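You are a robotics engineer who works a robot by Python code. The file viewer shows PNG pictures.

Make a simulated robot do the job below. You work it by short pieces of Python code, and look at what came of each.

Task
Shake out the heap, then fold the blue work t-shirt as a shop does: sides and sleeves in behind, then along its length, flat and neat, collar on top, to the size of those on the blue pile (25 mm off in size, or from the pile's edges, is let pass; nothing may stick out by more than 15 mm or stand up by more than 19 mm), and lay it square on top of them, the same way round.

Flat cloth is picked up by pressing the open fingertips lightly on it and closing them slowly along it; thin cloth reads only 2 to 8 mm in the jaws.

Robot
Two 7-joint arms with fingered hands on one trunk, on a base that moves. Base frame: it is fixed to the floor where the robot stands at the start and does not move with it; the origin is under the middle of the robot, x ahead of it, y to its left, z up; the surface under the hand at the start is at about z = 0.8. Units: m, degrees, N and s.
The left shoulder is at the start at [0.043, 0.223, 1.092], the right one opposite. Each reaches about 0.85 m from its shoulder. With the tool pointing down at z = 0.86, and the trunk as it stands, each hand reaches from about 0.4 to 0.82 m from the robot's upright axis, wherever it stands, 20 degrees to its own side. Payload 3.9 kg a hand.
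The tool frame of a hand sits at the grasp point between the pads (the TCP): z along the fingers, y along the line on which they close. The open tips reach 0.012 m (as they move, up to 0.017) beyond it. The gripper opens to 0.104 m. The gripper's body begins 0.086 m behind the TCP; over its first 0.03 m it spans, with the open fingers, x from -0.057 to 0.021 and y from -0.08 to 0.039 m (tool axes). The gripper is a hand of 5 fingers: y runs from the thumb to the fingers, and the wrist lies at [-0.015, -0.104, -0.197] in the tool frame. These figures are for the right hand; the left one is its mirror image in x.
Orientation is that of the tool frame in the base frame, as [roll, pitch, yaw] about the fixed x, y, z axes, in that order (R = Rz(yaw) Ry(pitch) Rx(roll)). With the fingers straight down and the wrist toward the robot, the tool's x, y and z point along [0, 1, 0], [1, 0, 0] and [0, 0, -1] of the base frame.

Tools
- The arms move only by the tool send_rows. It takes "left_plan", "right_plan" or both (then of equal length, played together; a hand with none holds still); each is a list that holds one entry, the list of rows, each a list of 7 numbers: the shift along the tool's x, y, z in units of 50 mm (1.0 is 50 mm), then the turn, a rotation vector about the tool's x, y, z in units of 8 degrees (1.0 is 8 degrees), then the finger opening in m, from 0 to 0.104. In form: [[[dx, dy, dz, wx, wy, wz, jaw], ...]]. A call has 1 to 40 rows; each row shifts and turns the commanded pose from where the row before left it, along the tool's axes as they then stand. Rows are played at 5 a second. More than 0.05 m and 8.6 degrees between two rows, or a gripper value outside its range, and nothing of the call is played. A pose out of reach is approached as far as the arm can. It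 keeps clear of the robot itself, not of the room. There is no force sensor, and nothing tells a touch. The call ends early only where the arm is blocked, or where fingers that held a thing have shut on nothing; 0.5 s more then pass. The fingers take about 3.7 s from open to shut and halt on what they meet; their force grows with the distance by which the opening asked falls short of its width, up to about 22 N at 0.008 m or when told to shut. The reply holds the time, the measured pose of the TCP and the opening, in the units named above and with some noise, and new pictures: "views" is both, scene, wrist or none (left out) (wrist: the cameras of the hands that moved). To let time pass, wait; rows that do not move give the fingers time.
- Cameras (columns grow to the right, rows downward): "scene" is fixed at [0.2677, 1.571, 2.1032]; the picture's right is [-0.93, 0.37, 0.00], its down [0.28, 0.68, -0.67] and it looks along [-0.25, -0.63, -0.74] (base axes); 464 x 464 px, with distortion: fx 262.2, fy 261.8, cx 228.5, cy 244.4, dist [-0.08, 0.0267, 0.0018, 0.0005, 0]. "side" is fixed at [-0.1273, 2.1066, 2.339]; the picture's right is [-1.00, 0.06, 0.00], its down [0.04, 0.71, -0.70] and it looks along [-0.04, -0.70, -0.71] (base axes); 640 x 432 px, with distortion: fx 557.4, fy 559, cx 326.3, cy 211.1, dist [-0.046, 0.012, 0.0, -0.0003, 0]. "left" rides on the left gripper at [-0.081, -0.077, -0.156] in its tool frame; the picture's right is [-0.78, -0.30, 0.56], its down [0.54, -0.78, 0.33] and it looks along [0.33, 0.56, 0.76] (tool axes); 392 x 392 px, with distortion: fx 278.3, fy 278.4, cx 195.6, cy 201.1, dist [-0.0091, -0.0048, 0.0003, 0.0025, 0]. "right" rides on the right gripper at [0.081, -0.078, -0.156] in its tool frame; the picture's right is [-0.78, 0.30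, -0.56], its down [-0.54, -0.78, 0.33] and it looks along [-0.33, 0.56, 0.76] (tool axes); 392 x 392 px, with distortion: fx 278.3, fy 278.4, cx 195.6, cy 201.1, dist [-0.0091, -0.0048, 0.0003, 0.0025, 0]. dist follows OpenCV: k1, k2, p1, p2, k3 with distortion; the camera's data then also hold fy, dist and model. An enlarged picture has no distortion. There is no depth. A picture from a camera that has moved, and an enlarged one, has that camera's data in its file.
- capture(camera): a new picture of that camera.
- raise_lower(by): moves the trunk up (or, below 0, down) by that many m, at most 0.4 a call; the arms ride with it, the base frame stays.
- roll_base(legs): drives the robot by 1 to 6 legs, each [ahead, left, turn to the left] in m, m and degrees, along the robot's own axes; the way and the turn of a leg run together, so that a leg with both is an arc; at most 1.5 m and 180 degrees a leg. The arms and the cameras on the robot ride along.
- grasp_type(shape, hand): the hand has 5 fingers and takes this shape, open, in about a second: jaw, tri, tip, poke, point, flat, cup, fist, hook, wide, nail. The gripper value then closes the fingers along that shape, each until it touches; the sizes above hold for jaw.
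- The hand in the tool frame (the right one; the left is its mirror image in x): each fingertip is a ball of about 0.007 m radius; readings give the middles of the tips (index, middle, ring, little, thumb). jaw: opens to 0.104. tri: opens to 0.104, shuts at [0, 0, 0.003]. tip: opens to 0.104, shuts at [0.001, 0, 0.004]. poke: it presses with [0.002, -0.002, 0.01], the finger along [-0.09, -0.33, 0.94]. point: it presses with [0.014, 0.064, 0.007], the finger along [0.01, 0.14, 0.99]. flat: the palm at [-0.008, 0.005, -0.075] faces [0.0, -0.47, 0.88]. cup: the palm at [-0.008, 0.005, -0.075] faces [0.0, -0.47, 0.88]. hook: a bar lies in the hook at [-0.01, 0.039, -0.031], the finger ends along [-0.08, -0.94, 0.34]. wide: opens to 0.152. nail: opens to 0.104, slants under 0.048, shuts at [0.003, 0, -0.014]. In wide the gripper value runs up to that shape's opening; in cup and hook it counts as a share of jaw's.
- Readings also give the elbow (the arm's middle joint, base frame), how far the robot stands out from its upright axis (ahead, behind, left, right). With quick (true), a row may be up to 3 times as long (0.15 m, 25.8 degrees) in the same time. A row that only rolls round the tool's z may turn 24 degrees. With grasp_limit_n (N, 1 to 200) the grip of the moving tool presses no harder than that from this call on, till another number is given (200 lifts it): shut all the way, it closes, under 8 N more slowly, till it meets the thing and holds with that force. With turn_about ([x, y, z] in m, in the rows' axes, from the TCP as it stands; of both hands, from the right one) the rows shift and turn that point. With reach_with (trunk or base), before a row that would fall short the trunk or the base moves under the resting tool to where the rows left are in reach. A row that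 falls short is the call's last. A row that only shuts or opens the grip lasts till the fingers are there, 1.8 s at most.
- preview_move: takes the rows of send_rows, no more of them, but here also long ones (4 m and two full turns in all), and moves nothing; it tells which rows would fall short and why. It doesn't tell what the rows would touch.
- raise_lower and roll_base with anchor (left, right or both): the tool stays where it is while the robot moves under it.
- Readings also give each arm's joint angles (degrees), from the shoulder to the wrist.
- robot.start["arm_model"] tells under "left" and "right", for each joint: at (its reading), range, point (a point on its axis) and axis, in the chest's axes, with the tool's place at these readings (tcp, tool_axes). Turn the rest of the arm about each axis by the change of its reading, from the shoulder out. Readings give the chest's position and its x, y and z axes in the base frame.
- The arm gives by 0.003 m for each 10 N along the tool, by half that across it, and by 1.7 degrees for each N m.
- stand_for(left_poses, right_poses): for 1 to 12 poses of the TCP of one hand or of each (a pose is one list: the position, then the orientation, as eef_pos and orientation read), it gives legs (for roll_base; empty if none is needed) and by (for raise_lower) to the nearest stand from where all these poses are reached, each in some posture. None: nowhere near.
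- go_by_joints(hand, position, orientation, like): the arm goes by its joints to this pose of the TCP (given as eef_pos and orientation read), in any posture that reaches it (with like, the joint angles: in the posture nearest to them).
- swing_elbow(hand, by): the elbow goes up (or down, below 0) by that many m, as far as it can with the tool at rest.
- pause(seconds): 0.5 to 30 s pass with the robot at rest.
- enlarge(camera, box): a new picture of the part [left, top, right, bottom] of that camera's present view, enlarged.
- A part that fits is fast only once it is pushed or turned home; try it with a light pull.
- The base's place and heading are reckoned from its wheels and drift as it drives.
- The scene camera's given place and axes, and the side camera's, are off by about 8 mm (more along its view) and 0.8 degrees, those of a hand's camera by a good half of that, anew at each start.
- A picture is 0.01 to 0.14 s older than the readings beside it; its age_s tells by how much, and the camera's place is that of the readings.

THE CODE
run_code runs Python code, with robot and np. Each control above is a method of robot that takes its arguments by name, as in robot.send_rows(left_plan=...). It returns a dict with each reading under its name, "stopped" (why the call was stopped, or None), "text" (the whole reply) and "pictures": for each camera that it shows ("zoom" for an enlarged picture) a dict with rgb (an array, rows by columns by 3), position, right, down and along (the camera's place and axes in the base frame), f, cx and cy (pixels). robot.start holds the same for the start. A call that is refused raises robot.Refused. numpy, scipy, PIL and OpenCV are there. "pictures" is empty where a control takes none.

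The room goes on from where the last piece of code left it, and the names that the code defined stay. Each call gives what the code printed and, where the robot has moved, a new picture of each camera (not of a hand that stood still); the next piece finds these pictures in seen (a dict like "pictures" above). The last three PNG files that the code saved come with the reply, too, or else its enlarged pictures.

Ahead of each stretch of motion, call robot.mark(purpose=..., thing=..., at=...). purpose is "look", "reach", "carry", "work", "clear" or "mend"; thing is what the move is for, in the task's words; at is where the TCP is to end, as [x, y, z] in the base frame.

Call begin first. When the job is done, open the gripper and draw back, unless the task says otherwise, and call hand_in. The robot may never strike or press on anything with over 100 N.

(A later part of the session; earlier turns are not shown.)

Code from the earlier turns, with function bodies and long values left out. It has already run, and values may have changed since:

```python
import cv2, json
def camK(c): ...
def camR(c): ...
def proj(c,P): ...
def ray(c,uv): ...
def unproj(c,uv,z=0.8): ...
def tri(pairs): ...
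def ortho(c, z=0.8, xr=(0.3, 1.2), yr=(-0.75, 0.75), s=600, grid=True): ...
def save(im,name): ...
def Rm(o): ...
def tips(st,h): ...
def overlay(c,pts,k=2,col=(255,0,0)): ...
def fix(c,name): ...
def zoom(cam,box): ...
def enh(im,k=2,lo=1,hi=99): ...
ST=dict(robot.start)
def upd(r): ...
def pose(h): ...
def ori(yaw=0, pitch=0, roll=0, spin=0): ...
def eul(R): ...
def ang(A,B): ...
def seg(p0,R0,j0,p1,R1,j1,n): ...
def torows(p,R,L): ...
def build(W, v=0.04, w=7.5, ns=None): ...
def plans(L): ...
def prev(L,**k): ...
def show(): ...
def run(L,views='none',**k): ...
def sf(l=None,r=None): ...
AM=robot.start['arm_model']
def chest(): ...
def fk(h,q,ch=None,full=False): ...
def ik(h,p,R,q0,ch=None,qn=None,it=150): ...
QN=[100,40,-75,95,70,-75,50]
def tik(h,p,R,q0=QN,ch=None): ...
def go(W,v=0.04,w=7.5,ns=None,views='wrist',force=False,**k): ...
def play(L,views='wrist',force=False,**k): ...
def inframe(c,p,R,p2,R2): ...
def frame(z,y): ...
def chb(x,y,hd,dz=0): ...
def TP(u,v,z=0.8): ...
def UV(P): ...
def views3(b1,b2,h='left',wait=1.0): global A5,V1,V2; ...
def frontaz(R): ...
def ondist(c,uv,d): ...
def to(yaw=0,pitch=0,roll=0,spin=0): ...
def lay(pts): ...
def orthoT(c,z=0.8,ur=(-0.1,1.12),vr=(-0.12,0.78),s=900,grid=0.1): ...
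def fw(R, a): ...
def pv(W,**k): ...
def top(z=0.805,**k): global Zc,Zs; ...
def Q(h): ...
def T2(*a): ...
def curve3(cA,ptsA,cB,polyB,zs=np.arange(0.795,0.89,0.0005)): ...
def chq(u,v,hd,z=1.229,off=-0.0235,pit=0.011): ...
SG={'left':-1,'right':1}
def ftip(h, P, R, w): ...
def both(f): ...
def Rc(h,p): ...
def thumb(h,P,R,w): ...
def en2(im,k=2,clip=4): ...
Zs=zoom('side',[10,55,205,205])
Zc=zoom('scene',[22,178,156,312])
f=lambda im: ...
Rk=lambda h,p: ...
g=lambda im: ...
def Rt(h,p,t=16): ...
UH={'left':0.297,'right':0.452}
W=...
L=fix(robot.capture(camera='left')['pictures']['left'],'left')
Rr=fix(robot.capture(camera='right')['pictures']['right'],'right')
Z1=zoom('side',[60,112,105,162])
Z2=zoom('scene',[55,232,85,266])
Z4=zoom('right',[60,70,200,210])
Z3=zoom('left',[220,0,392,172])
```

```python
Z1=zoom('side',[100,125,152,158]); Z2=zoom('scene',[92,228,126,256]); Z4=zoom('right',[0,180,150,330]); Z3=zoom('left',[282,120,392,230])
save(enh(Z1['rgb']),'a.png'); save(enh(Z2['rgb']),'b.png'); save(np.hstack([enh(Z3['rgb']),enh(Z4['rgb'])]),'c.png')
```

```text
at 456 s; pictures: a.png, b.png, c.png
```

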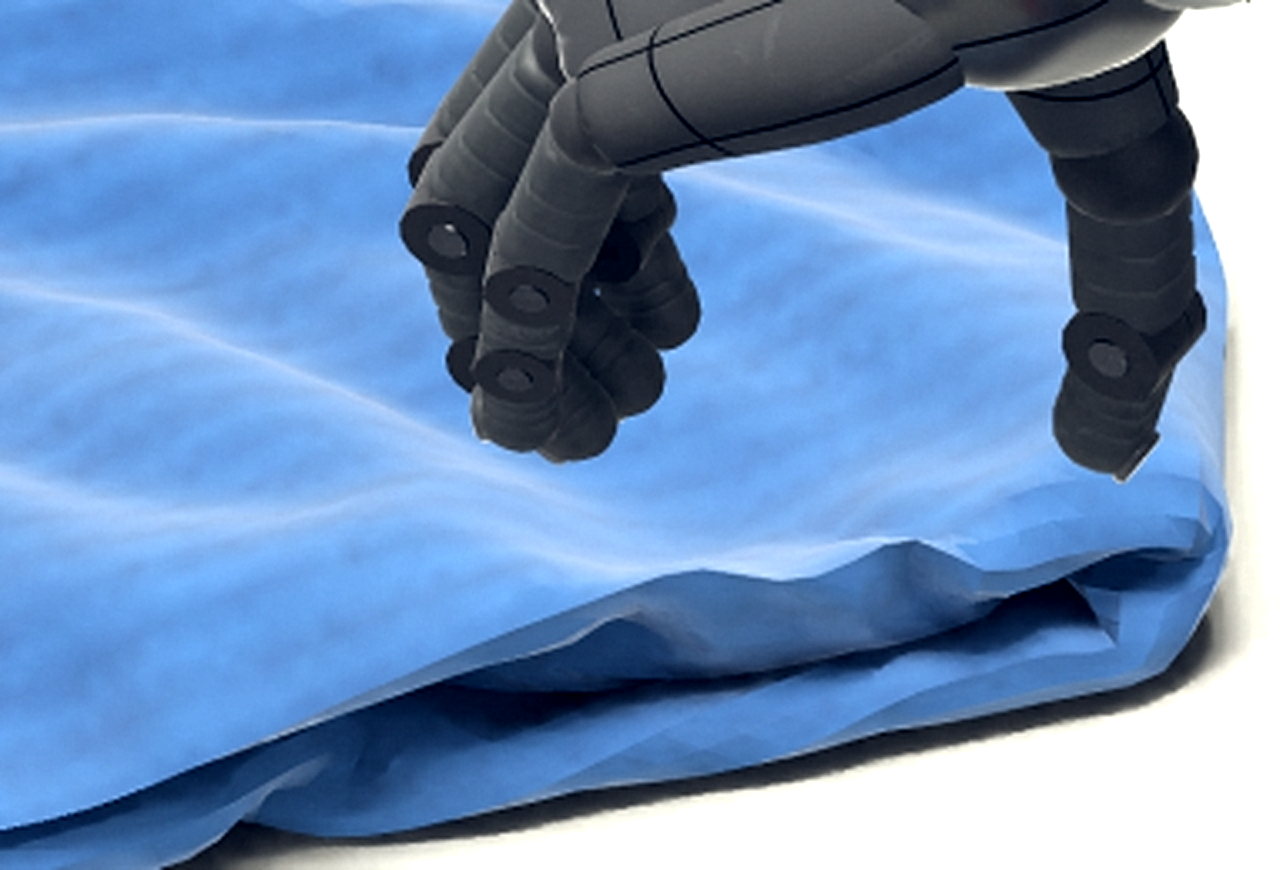

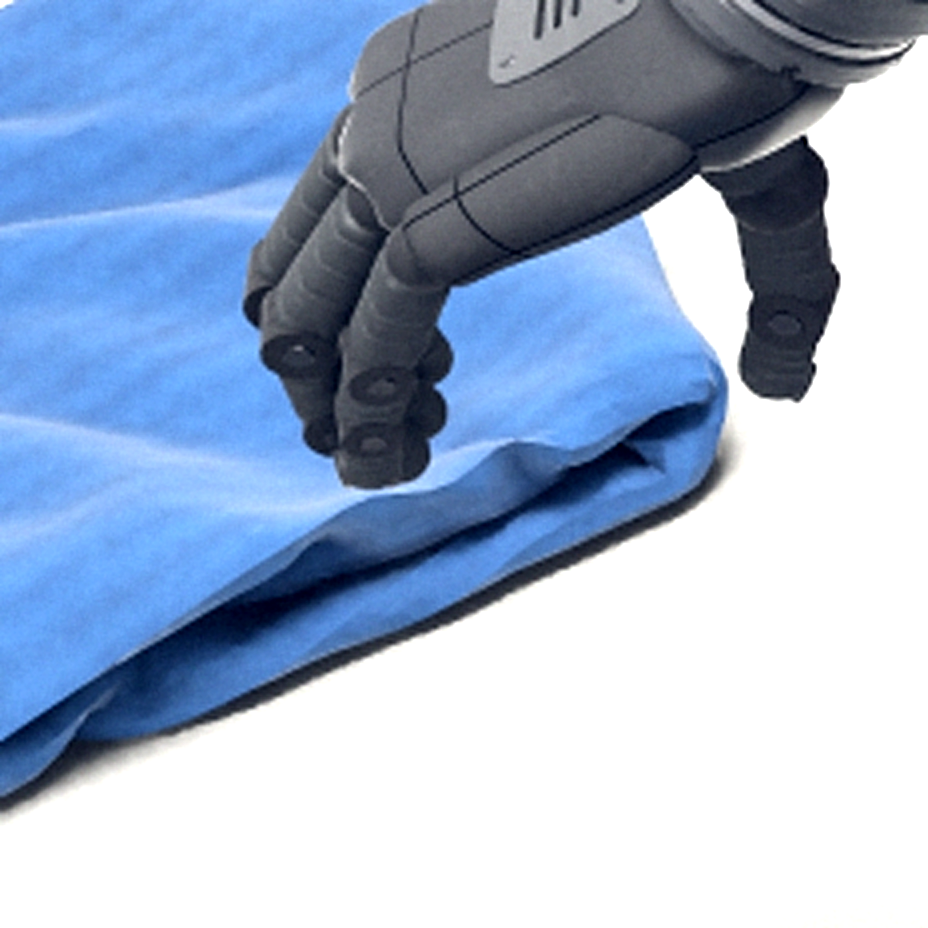

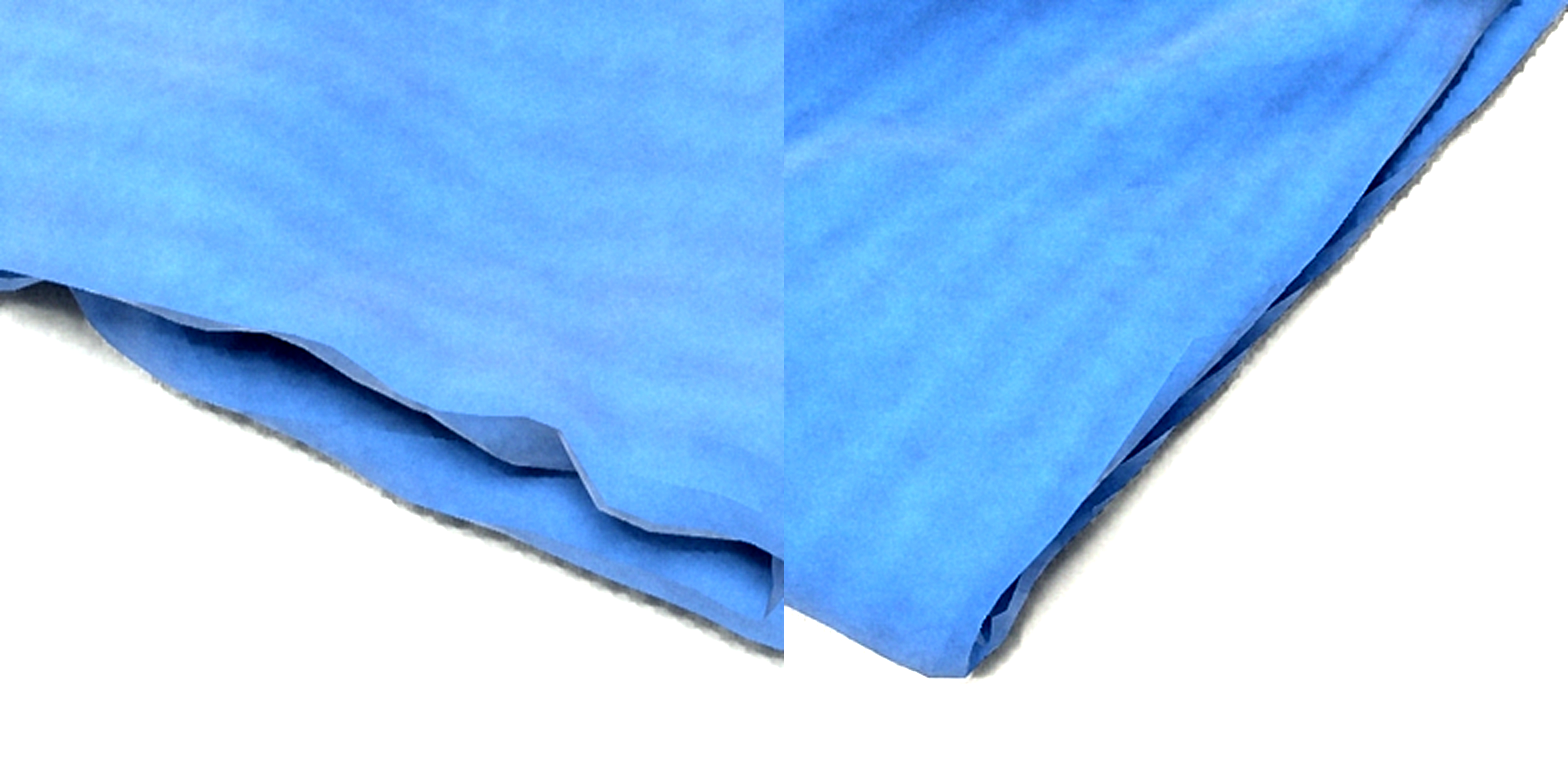

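```python
top()
show()
```

```text
left [0.5226, 0.3345, 0.9894] [169.6, 0.0, 80.0] w 0.0594 elb [0.164, 0.567, 1.225] q [80.8, 89.5, -97.5, 142.3, 39.3, -44.0, 53.2]
right [0.6718, -0.0972, 1.0012] [175.1, -0.1, 115.2] w 0.0594 elb [0.451, -0.403, 1.046] q [33.9, 46.3, -30.7, 130.2, 40.5, -86.7, 36.1]
t 456.3 base [0.2245, 0.0159, 9.6] chest [0.1949, 0.0141, 1.2309] [0.9858, 0.1676, -0.009] trunk [-0.345, 0.047] stopped None
at 456 s; pictures: b.png
```

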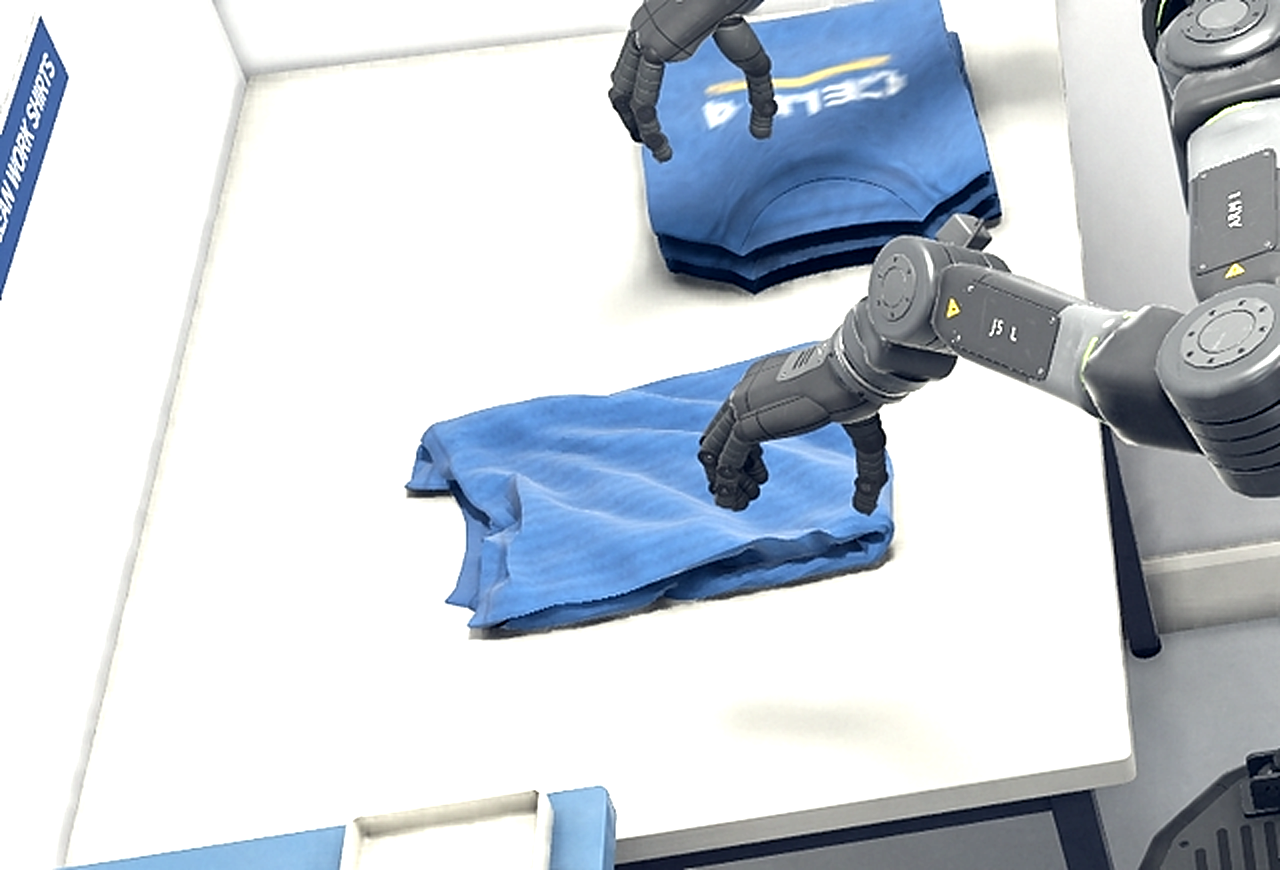

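```python
Z1=zoom('side',[60,105,160,175]); Z2=zoom('scene',[55,225,125,295])
save(np.hstack([orthoT(Z1,0.815,ur=(0.12,0.66),vr=(0.05,0.6),s=1300,grid=0.05),orthoT(Z2,0.815,ur=(0.12,0.66),vr=(0.05,0.6),s=1300,grid=0.05)]),'a1.png')
CL=fix(robot.capture(camera='left')['pictures']['left'],'left'); CR=fix(robot.capture(camera='right')['pictures']['right'],'right')
save(np.hstack([enh(CL['rgb']),enh(CR['rgb'])]),'b1.png')
save(enh(Z2['rgb']),'c1.png')
```

```text
at 456 s; pictures: a1.png, b1.png, c1.png
```

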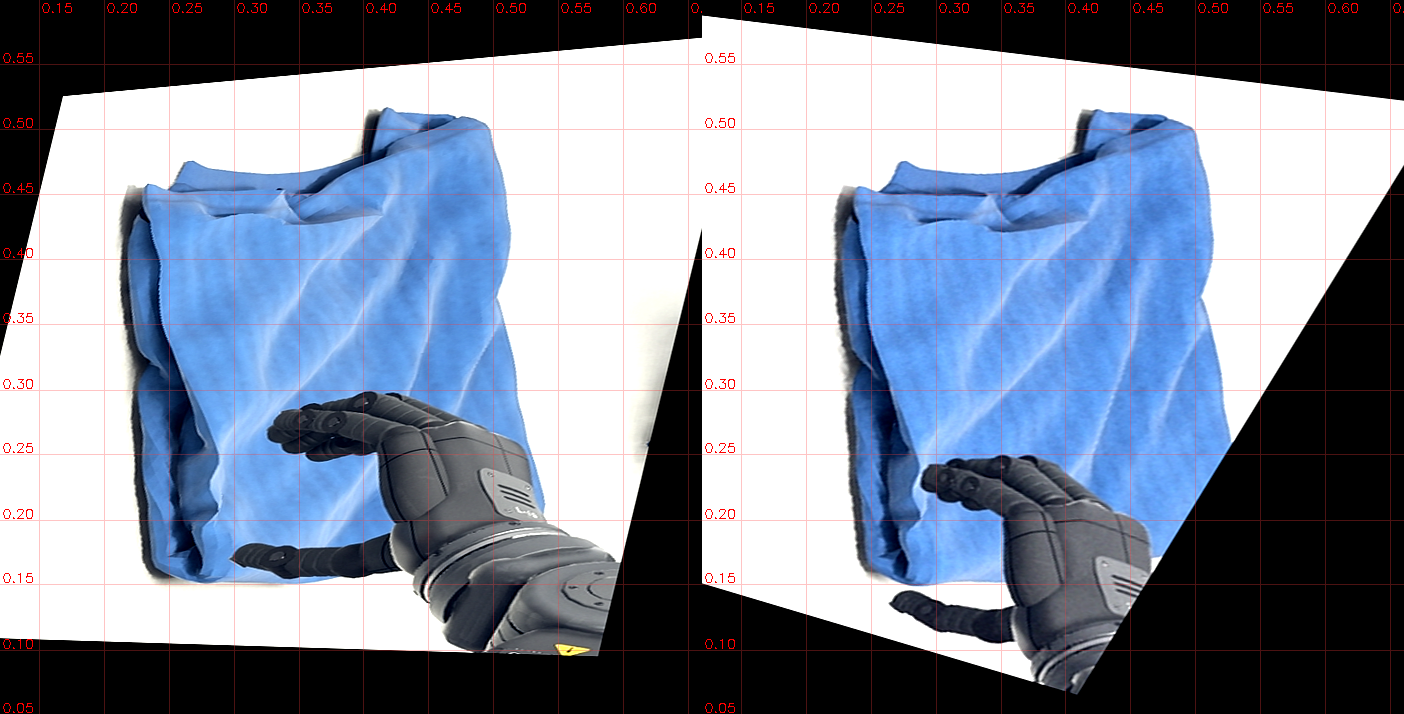

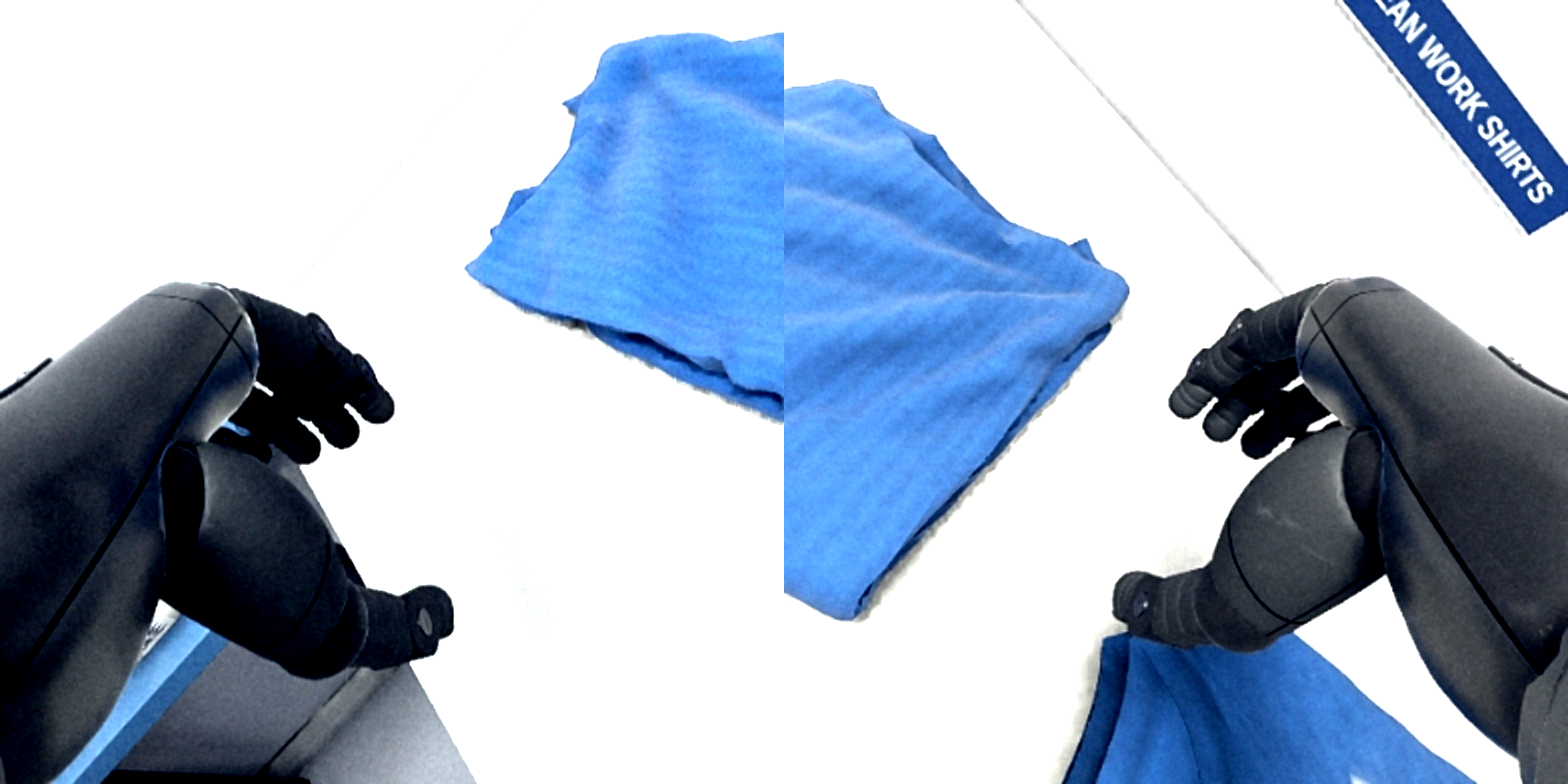

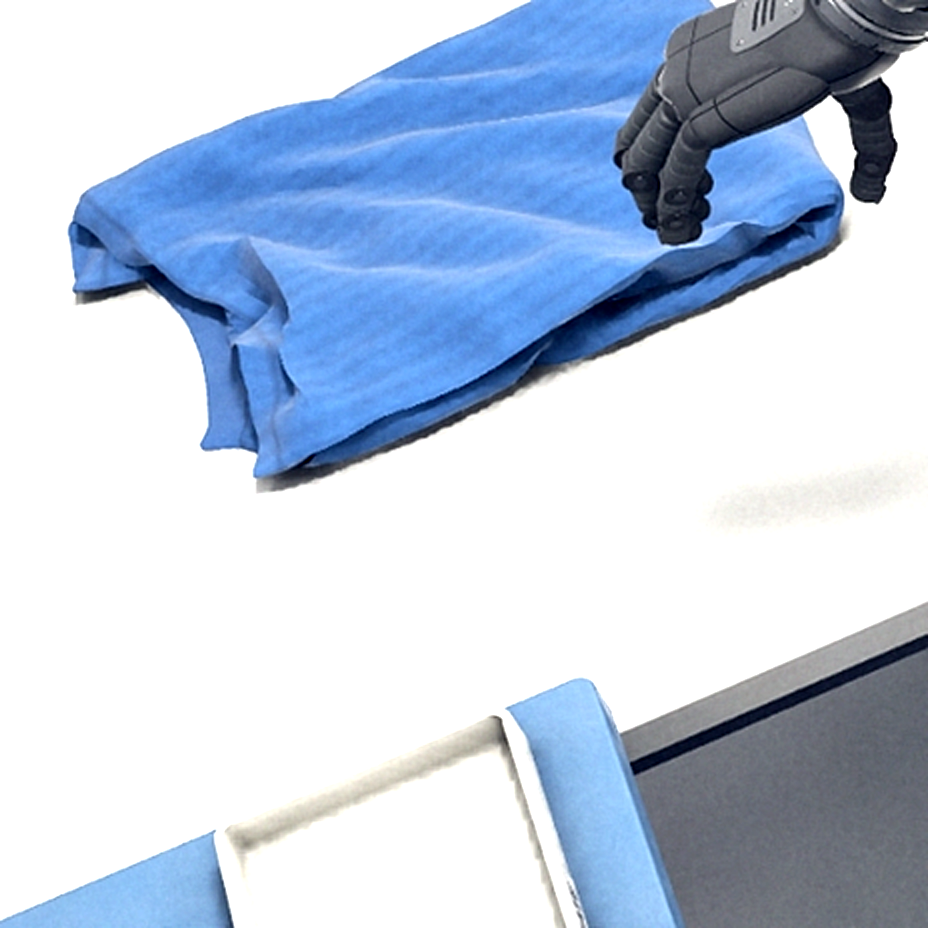

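```python
Z1=zoom('side',[100,105,160,165]); Z2=zoom('scene',[80,222,130,272])
Z4=zoom('right',[0,130,190,320])
print(Z1['rgb'].shape,Z2['rgb'].shape,Z4['rgb'].shape)
def mark(c,pts,k=2,fn=None):
    im=(fn or enh)(c['rgb']).copy()
    for i,P in enumerate(pts):
        x,y=(proj(c,P)[0]*k).astype(int); cv2.circle(im,(int(x),int(y)),3,(255,0,0),-1); cv2.putText(im,str(i),(int(x)+4,int(y)-4),0,0.5,(255,255,0),1)
    return im
pts=[TP(0.262,0.2,0.845),TP(0.23,0.2,0.81),TP(0.52,0.22,0.83),TP(0.52,0.22,0.81),TP(0.525,0.185,0.82),TP(0.51,0.3,0.825)]
save(mark(Z1,pts),'a2.png'); save(mark(Z2,pts),'b2.png'); save(mark(Z4,pts),'c2.png')
```

```text
(435, 640, 3) (464, 464, 3) (392, 392, 3)
at 456 s; pictures: a2.png, b2.png, c2.png
```

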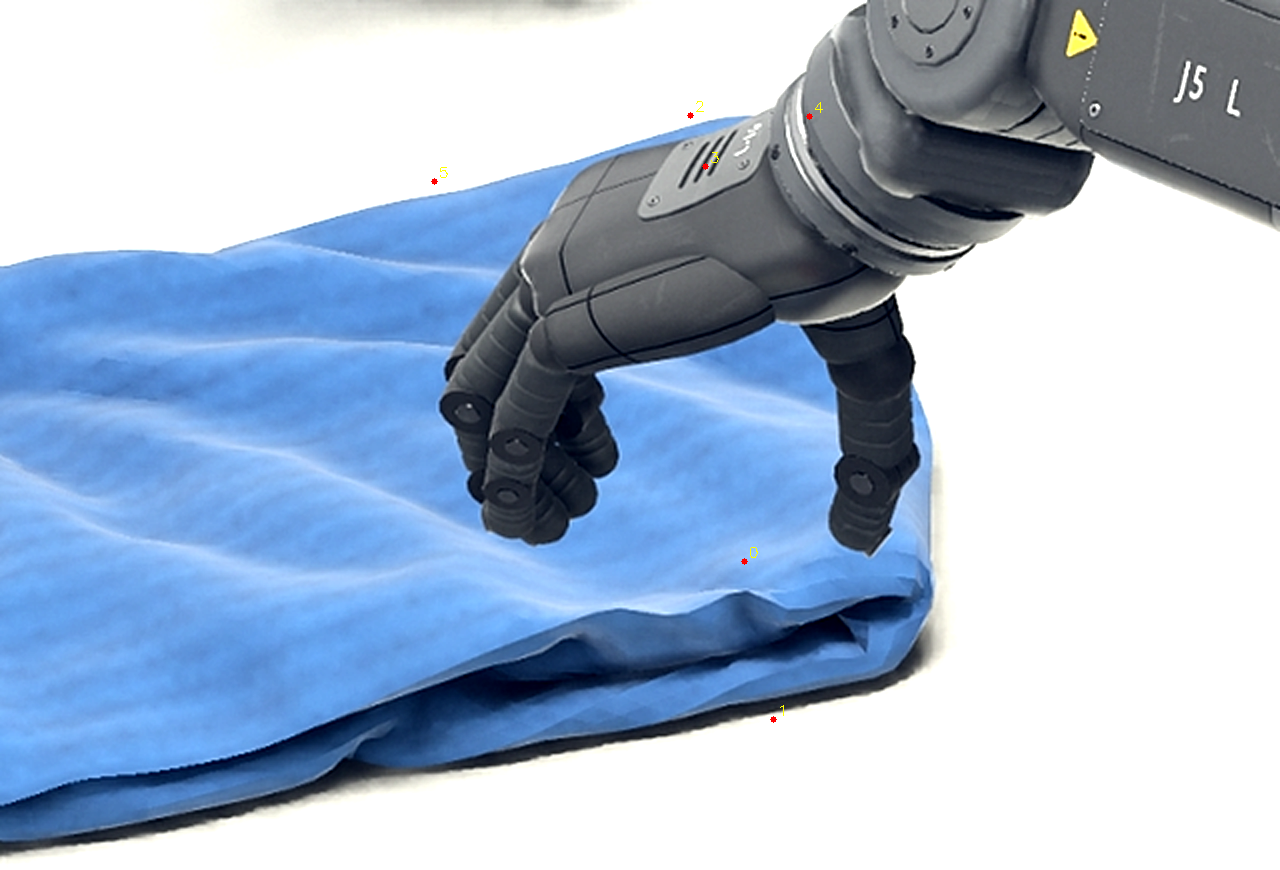

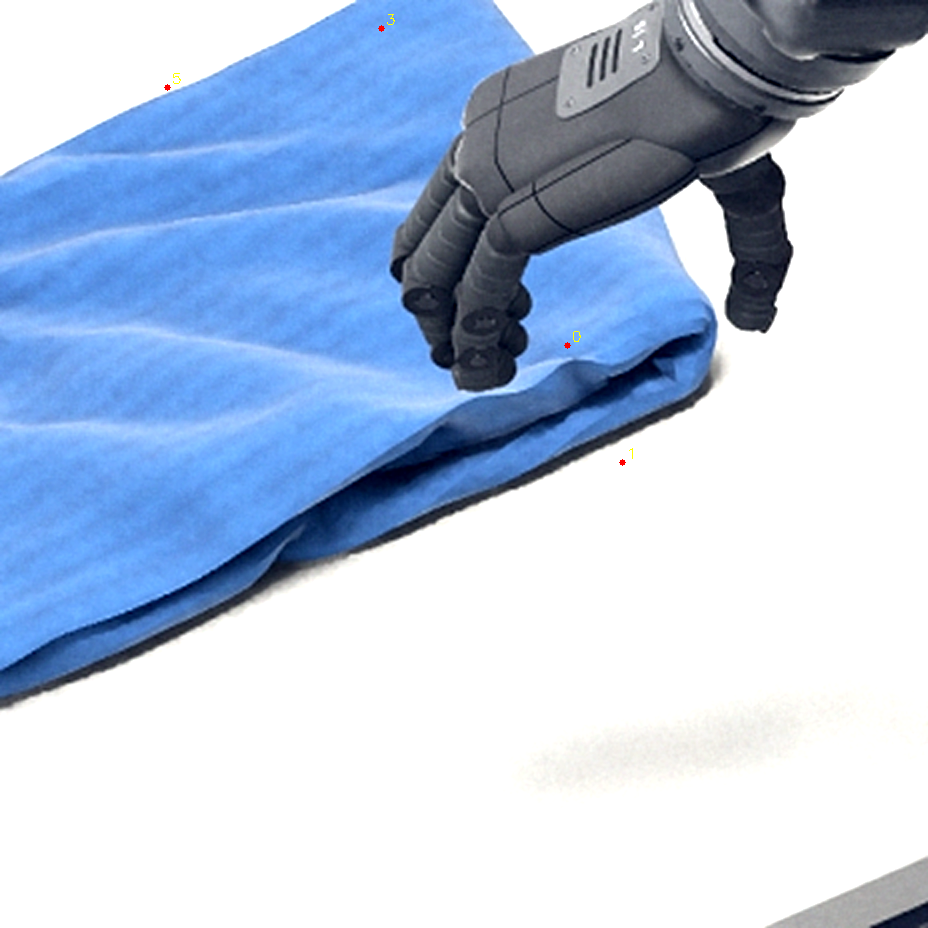

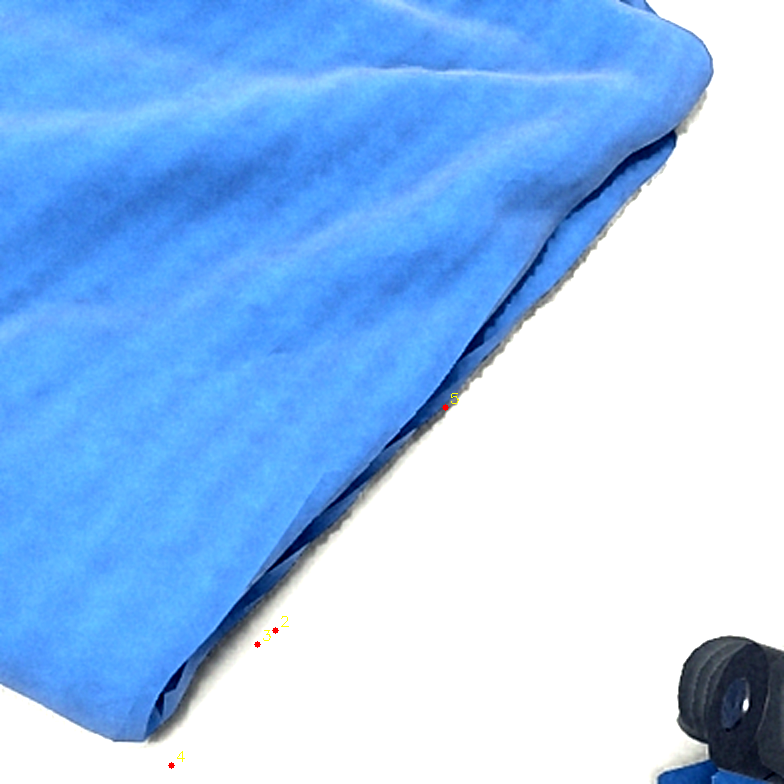

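```python
T2((Z1,(742,590)),(Z2,(572,360))); T2((Z1,(848,618)),(Z2,(655,362))); T2((Z1,(590,613)),(Z2,(460,405))); T2((Z1,(352,757)),(Z2,(280,560))); T2((Z1,(915,597)),(Z2,(700,335)))
def U1(c,p,z): return UV(unproj(c,np.array([p])/2,z)).round(3)[0]
print('left lower edge',[U1(Z1,(760,692),z) for z in(0.803,0.81)],[U1(Z2,(600,440),z) for z in(0.803,0.81)])
for z in(0.82,0.83,0.84):
    print(z,'R upper', U1(Z4,(255,585),z),U1(Z4,(150,725),z),U1(Z4,(400,430),z),'side',U1(Z1,(690,124),z),U1(Z1,(435,191),z))
print('R lower',U1(Z4,(265,592),0.806),U1(Z4,(160,735),0.806),U1(Z4,(440,410),0.806),U1(Z4,(675,150),0.806))
print(QN, AM['left']['range'], AM['right']['range'])
```

```text
[0.262 0.202 0.836] [array([ 1.5, -1.8]), array([-0.6,  2. ])]
[0.268 0.176 0.815] [array([ 1.2, -1.2]), array([-0.4,  1.5])]
[0.249 0.243 0.846] [array([ 2.2, -2.7]), array([-0.9,  2.9])]
[0.252 0.322 0.803] [array([ 2.5, -2.6]), array([-1.2,  2.9])]
[0.278 0.157 0.811] [array([ 0.7, -0.5]), array([-0.2,  0.8])]
left lower edge [array([0.253, 0.205, 0.803]), array([0.244, 0.203, 0.81 ])] [array([0.253, 0.204, 0.803]), array([0.246, 0.204, 0.81 ])]
0.82 R upper [0.508 0.228 0.82 ] [0.514 0.188 0.82 ] [0.505 0.287 0.82 ] side [0.529 0.222 0.82 ] [0.511 0.301 0.82 ]
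0.83 R upper [0.508 0.225 0.83 ] [0.514 0.187 0.83 ] [0.505 0.282 0.83 ] side [0.514 0.22  0.83 ] [0.496 0.298 0.83 ]
0.84 R upper [0.508 0.222 0.84 ] [0.514 0.185 0.84 ] [0.505 0.277 0.84 ] side [0.499 0.217 0.84 ] [0.481 0.295 0.84 ]
R lower [0.511 0.232 0.806] [0.518 0.19  0.806] [0.509 0.308 0.806] [0.501 0.465 0.806]
[100, 40, -75, 95, 70, -75, 50] [[-66.0, 170.0], [-23.0, 147.0], [-147.0, 147.0], [2.0, 144.0], [-164.0, 164.0], [-115.0, 115.0], [-172.0, 172.0]] [[-66.0, 170.0], [-23.0, 147.0], [-147.0, 147.0], [2.0, 144.0], [-164.0, 164.0], [-115.0, 115.0], [-172.0, 172.0]]
at 456 s; pictures: none, as the robot has not moved
```

```python
YA={'left':-72,'right':72}; PI={'left':38,'right':35}
RA=both(lambda h: to(YA[h],PI[h]))
Tout={'left':TP(0.228,0.210,0.826),'right':TP(0.538,0.240,0.823)}
Tin={'left':TP(0.280,0.216,0.824),'right':TP(0.490,0.245,0.821)}
W=both(lambda h:[thumb(h,Tout[h]+[0,0,0.08]+(TP(SG[h]*0.0,0,0)-TP(0,0,0)),to(YA[h]+(4 if h=='left' else -10),PI[h]-14),0.044),thumb(h,Tout[h],RA[h],0.044)])
pv(W)
for h in W:
    q=np.array(ST[h+'_joint angles'])
    for e in W[h]+[thumb(h,Tin[h],RA[h],0.044),thumb(h,Tin[h]+TP(0,-0.05,0.03)-TP(0,0,0),RA[h],0.004)]:
        q=tik(h,e[0],e[1],q)
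    p,R,_=thumb(h,Tout[h],RA[h],0.044)
    print('wrist',UV(p+R@np.array([-0.015*SG[h],-0.104,-0.197])).round(3),'cam',UV(p+R@np.array([0.081*SG[h],-0.078,-0.156])).round(3))
```

```text
['every row is in reach']
left [0.6  0.2  0.92] [  95.   57. -130.  113.   21.    9.   52.] err 0.0 0.0 elb [0.34 0.53 1.23]
left [0.59 0.21 0.85] [  68.   55. -116.   95.   29.   32.   29.] err 0.0 0.0 elb [0.33 0.52 1.15]
left [0.61 0.16 0.84] [  65.   49. -111.   95.   33.   25.   26.] err 0.0 0.0 elb [0.36 0.51 1.13]
left [0.55 0.16 0.86] [  61.   58. -109.  108.   33.   21.   20.] err 0.0 0.0 elb [0.31 0.53 1.13]
wrist [[0.051 0.168 0.938]] cam [[0.124 0.091 0.922]]
right [ 0.68 -0.05  0.92] [ 17.  38. -19. 108.  77. -61. -40.] err 0.0 0.0 elb [ 0.39 -0.38  0.98]
right [ 0.67 -0.05  0.84] [ 11.  27. -10.  87.  98. -67. -79.] err 0.0 0.0 elb [ 0.37 -0.33  0.95]
right [ 0.67 -0.    0.84] [ 12.  23. -14.  88.  93. -63. -75.] err 0.0 0.0 elb [ 0.37 -0.31  0.94]
right [ 0.62 -0.03  0.86] [  2.  28. -10. 102.  93. -62. -71.] err 0.0 0.0 elb [ 0.32 -0.34  0.94]
wrist [[0.709 0.2   0.944]] cam [[0.637 0.122 0.926]]
at 456 s; pictures: scene, side
```

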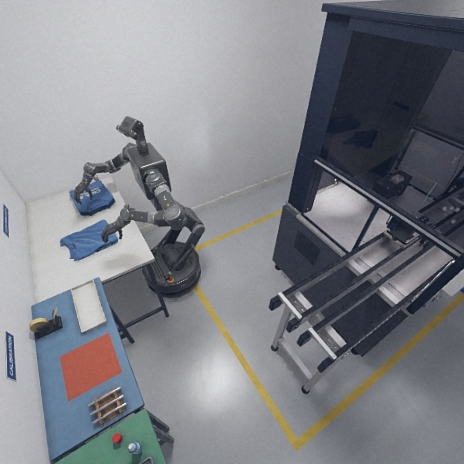

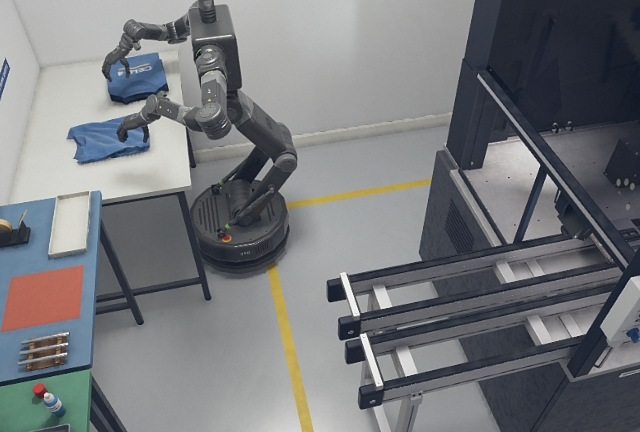

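```python
robot.mark(purpose='mend',thing='hem half of the blue work t-shirt',at=list(thumb('right',Tin['right'],RA['right'],0.044)[0]))
W=both(lambda h:[W[h][0],thumb(h,Tout[h]+[0,0,0.012],RA[h],0.044)])
r=go(W,v=0.035); show()
def look(box=None):
    global CL,CR
    CL=fix(robot.capture(camera='left')['pictures']['left'],'left'); CR=fix(robot.capture(camera='right')['pictures']['right'],'right')
    save(np.hstack([enh(CL['rgb']),enh(CR['rgb'])]),'w.png')
look()
Z1=zoom('side',[60,90,180,175]); save(enh(Z1['rgb']),'s.png')
for h in W: print(h,UV(tips(ST,h)).round(3))
```

```text
left [0.5932, 0.2053, 0.8587] [142.2, 0.4, 28.4] w 0.0433 elb [0.364, 0.519, 1.185] q [81.9, 51.3, -134.7, 97.4, 47.9, 36.3, 16.7]
right [0.671, -0.053, 0.8538] [145.0, 0.2, 172.3] w 0.0438 elb [0.391, -0.39, 0.991] q [16.1, 40.8, -27.8, 89.2, 113.5, -53.2, -81.3]
t 459.1 base [0.2245, 0.0159, 9.6] chest [0.1956, 0.0136, 1.2308] [0.9858, 0.1675, -0.0095] trunk [-0.345, 0.047] stopped None
left [0.5932, 0.2053, 0.8587] [142.2, 0.4, 28.4] w 0.0433 elb [0.364, 0.519, 1.185] q [81.9, 51.3, -134.7, 97.4, 47.9, 36.3, 16.7]
right [0.671, -0.053, 0.8538] [145.0, 0.2, 172.3] w 0.0438 elb [0.391, -0.39, 0.991] q [16.1, 40.8, -27.8, 89.2, 113.5, -53.2, -81.3]
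t 459.1 base [0.2245, 0.0159, 9.6] chest [0.1956, 0.0136, 1.2308] [0.9858, 0.1675, -0.0095] trunk [-0.345, 0.047] stopped None
left [[0.274 0.219 0.873]
 [0.269 0.235 0.873]
 [0.261 0.251 0.876]
 [0.253 0.263 0.887]
 [0.228 0.21  0.838]]
right [[0.49  0.249 0.866]
 [0.495 0.266 0.867]
 [0.501 0.282 0.87 ]
 [0.511 0.294 0.882]
 [0.538 0.241 0.834]]
at 459 s; pictures: scene, right, left, side, w.png, s.png
```

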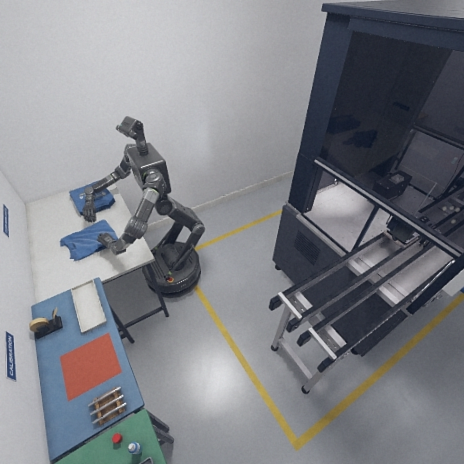

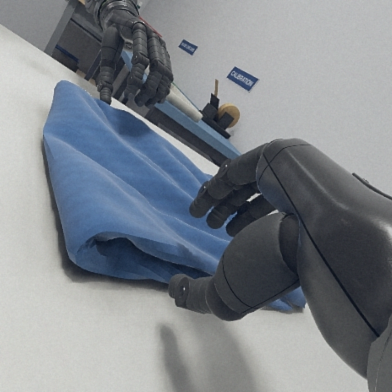

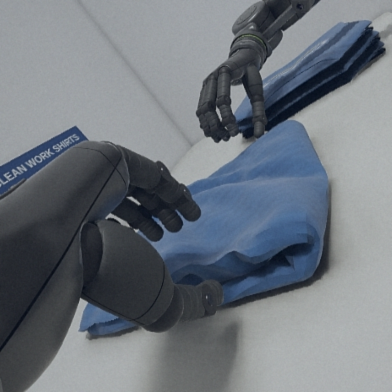

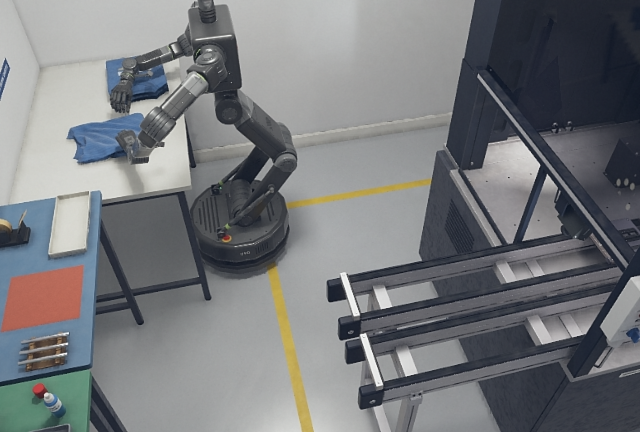

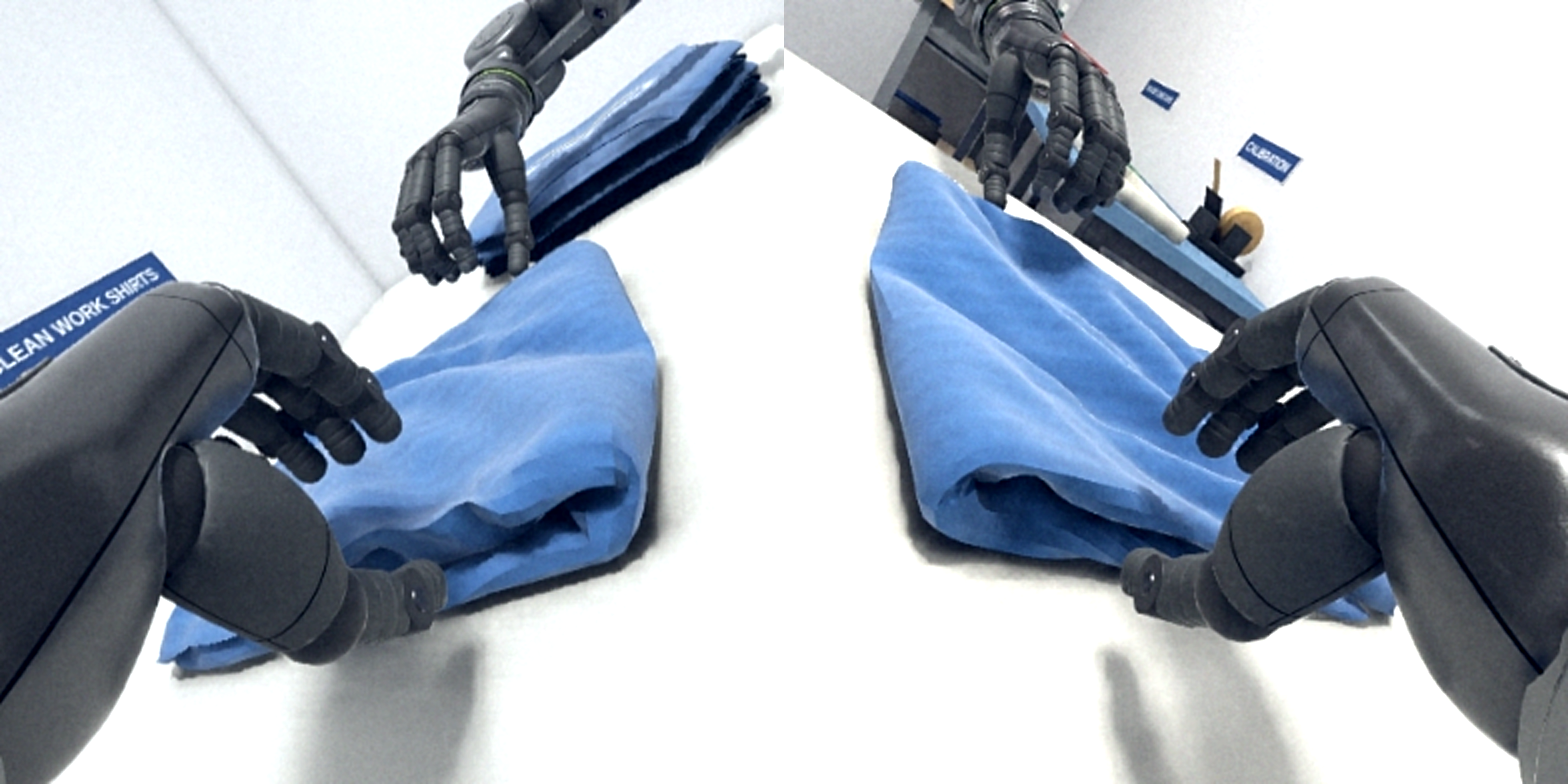

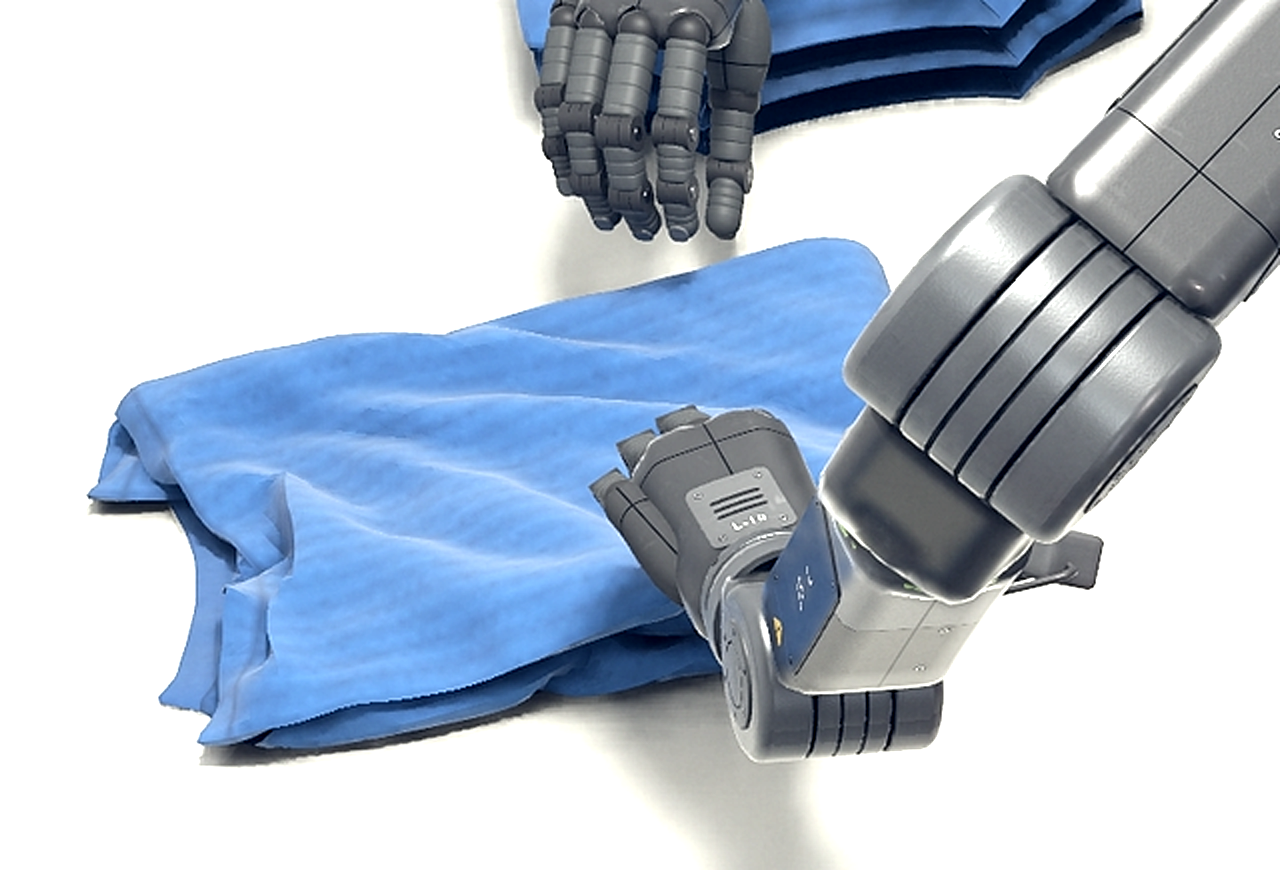

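```python
Z3=zoom('left',[160,200,330,330]); Z4=zoom('right',[60,200,230,330])
def onu(c,px,u):
    d=ray(c,np.array([px])/2)[0]; p=np.array(c['position']); a=UV(p)[0]; b=UV(p+d)[0]; t=(u-a[0])/(b[0]-a[0]); return (a+t*(b-a)).round(3)
def grid_u(c,u,vs,zs):
    im=enh(c['rgb']).copy()
    for z in zs:
        P=proj(c,[TP(u,v,z) for v in vs])*2
        for (x,y),v in zip(P,vs): cv2.circle(im,(int(x),int(y)),2,(255,0,0),-1)
        cv2.putText(im,'%.2f'%z,(int(P[0,0])+4,int(P[0,1])),0,0.45,(255,255,0),1)
    P=proj(c,[TP(u,v,zs[0]) for v in vs])*2
    for (x,y),v in zip(P,vs): cv2.putText(im,'%.2f'%v,(int(x)-10,int(y)+16),0,0.45,(255,0,0),1)
    return im
save(np.hstack([grid_u(Z3,0.26,np.arange(0.17,0.26,0.02),[0.8,0.81,0.82,0.83,0.84]),grid_u(Z4,0.508,np.arange(0.19,0.28,0.02),[0.8,0.81,0.82,0.83,0.84])]),'g.png')
```

```text
at 459 s; pictures: g.png
```

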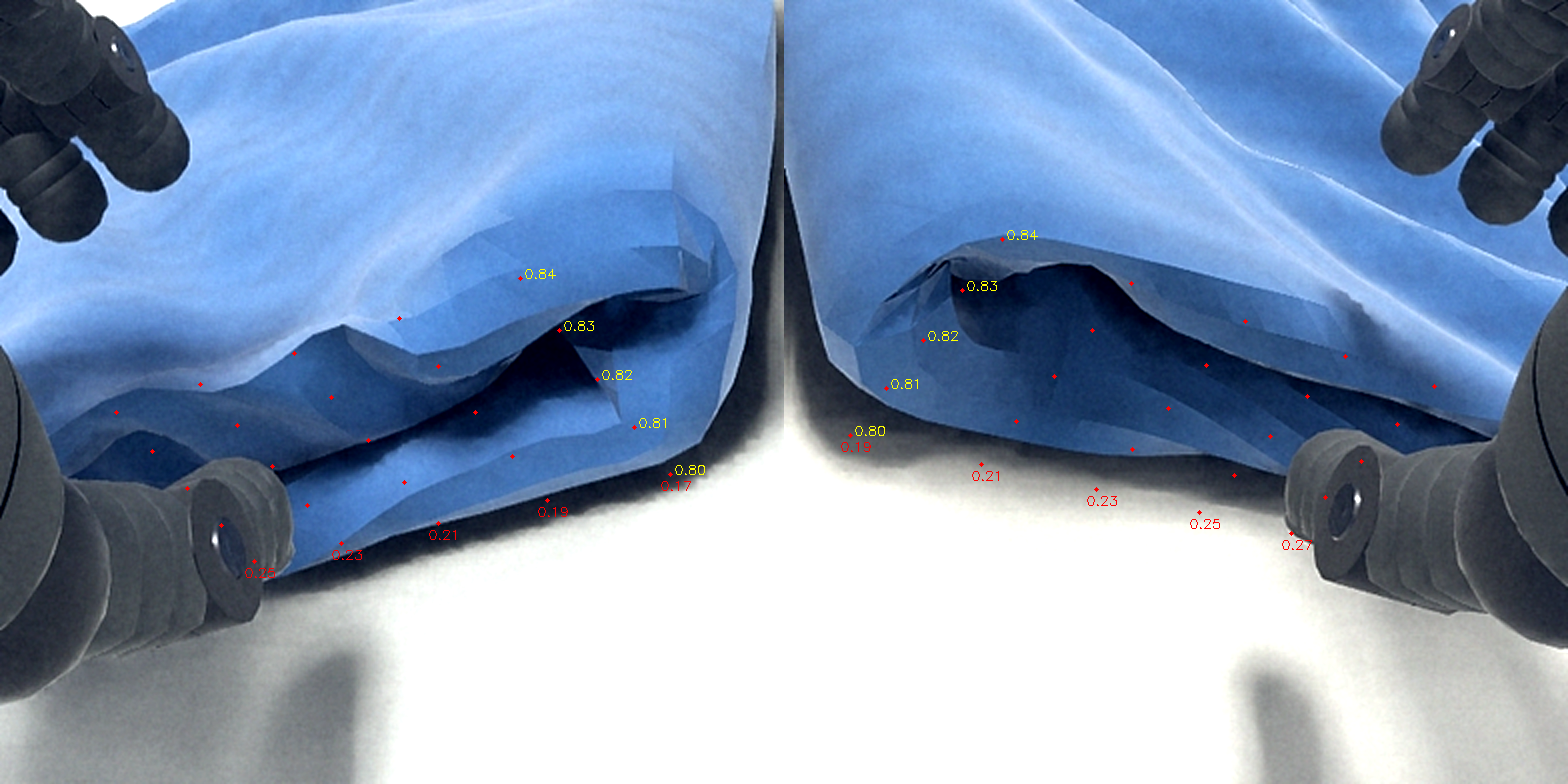

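```python
Tmid={'left':TP(0.243,0.211,0.823),'right':TP(0.524,0.239,0.826)}
Tin={'left':TP(0.284,0.214,0.822),'right':TP(0.487,0.240,0.826)}
W=both(lambda h:[thumb(h,Tmid[h],RA[h],0.044),thumb(h,Tin[h],RA[h],0.044),thumb(h,Tin[h]+[0,0,0.001],RA[h],0.024),thumb(h,Tin[h]+[0,0,0.003],RA[h],0.008),(None,None,0.0)])
r=go(W,v=0.02,ns=[1,3,4,4,2],views='none')
look()
for h in W: print(h,UV(tips(ST,h)).round(3))
```

```text
left [0.6, 0.1632, 0.8345] [141.8, 0.1, 27.8] w 0.0056 elb [0.371, 0.504, 1.142] q [70.7, 47.8, -122.5, 94.9, 45.3, 30.7, 15.5]
right [0.6583, -0.0163, 0.8386] [144.9, -0.3, 172.2] w 0.0028 elb [0.389, -0.372, 0.978] q [15.8, 37.1, -30.8, 90.0, 109.4, -49.5, -79.4]
t 463.7 base [0.2245, 0.016, 9.6] chest [0.1958, 0.0137, 1.2307] [0.9858, 0.1675, -0.0097] trunk [-0.345, 0.047] stopped None
left [[0.303 0.216 0.838]
 [0.297 0.229 0.838]
 [0.287 0.244 0.837]
 [0.276 0.257 0.848]
 [0.289 0.215 0.831]]
right [[0.468 0.243 0.84 ]
 [0.474 0.255 0.839]
 [0.484 0.269 0.84 ]
 [0.494 0.282 0.851]
 [0.483 0.241 0.833]]
at 464 s; pictures: scene, right, left, side, w.png
```

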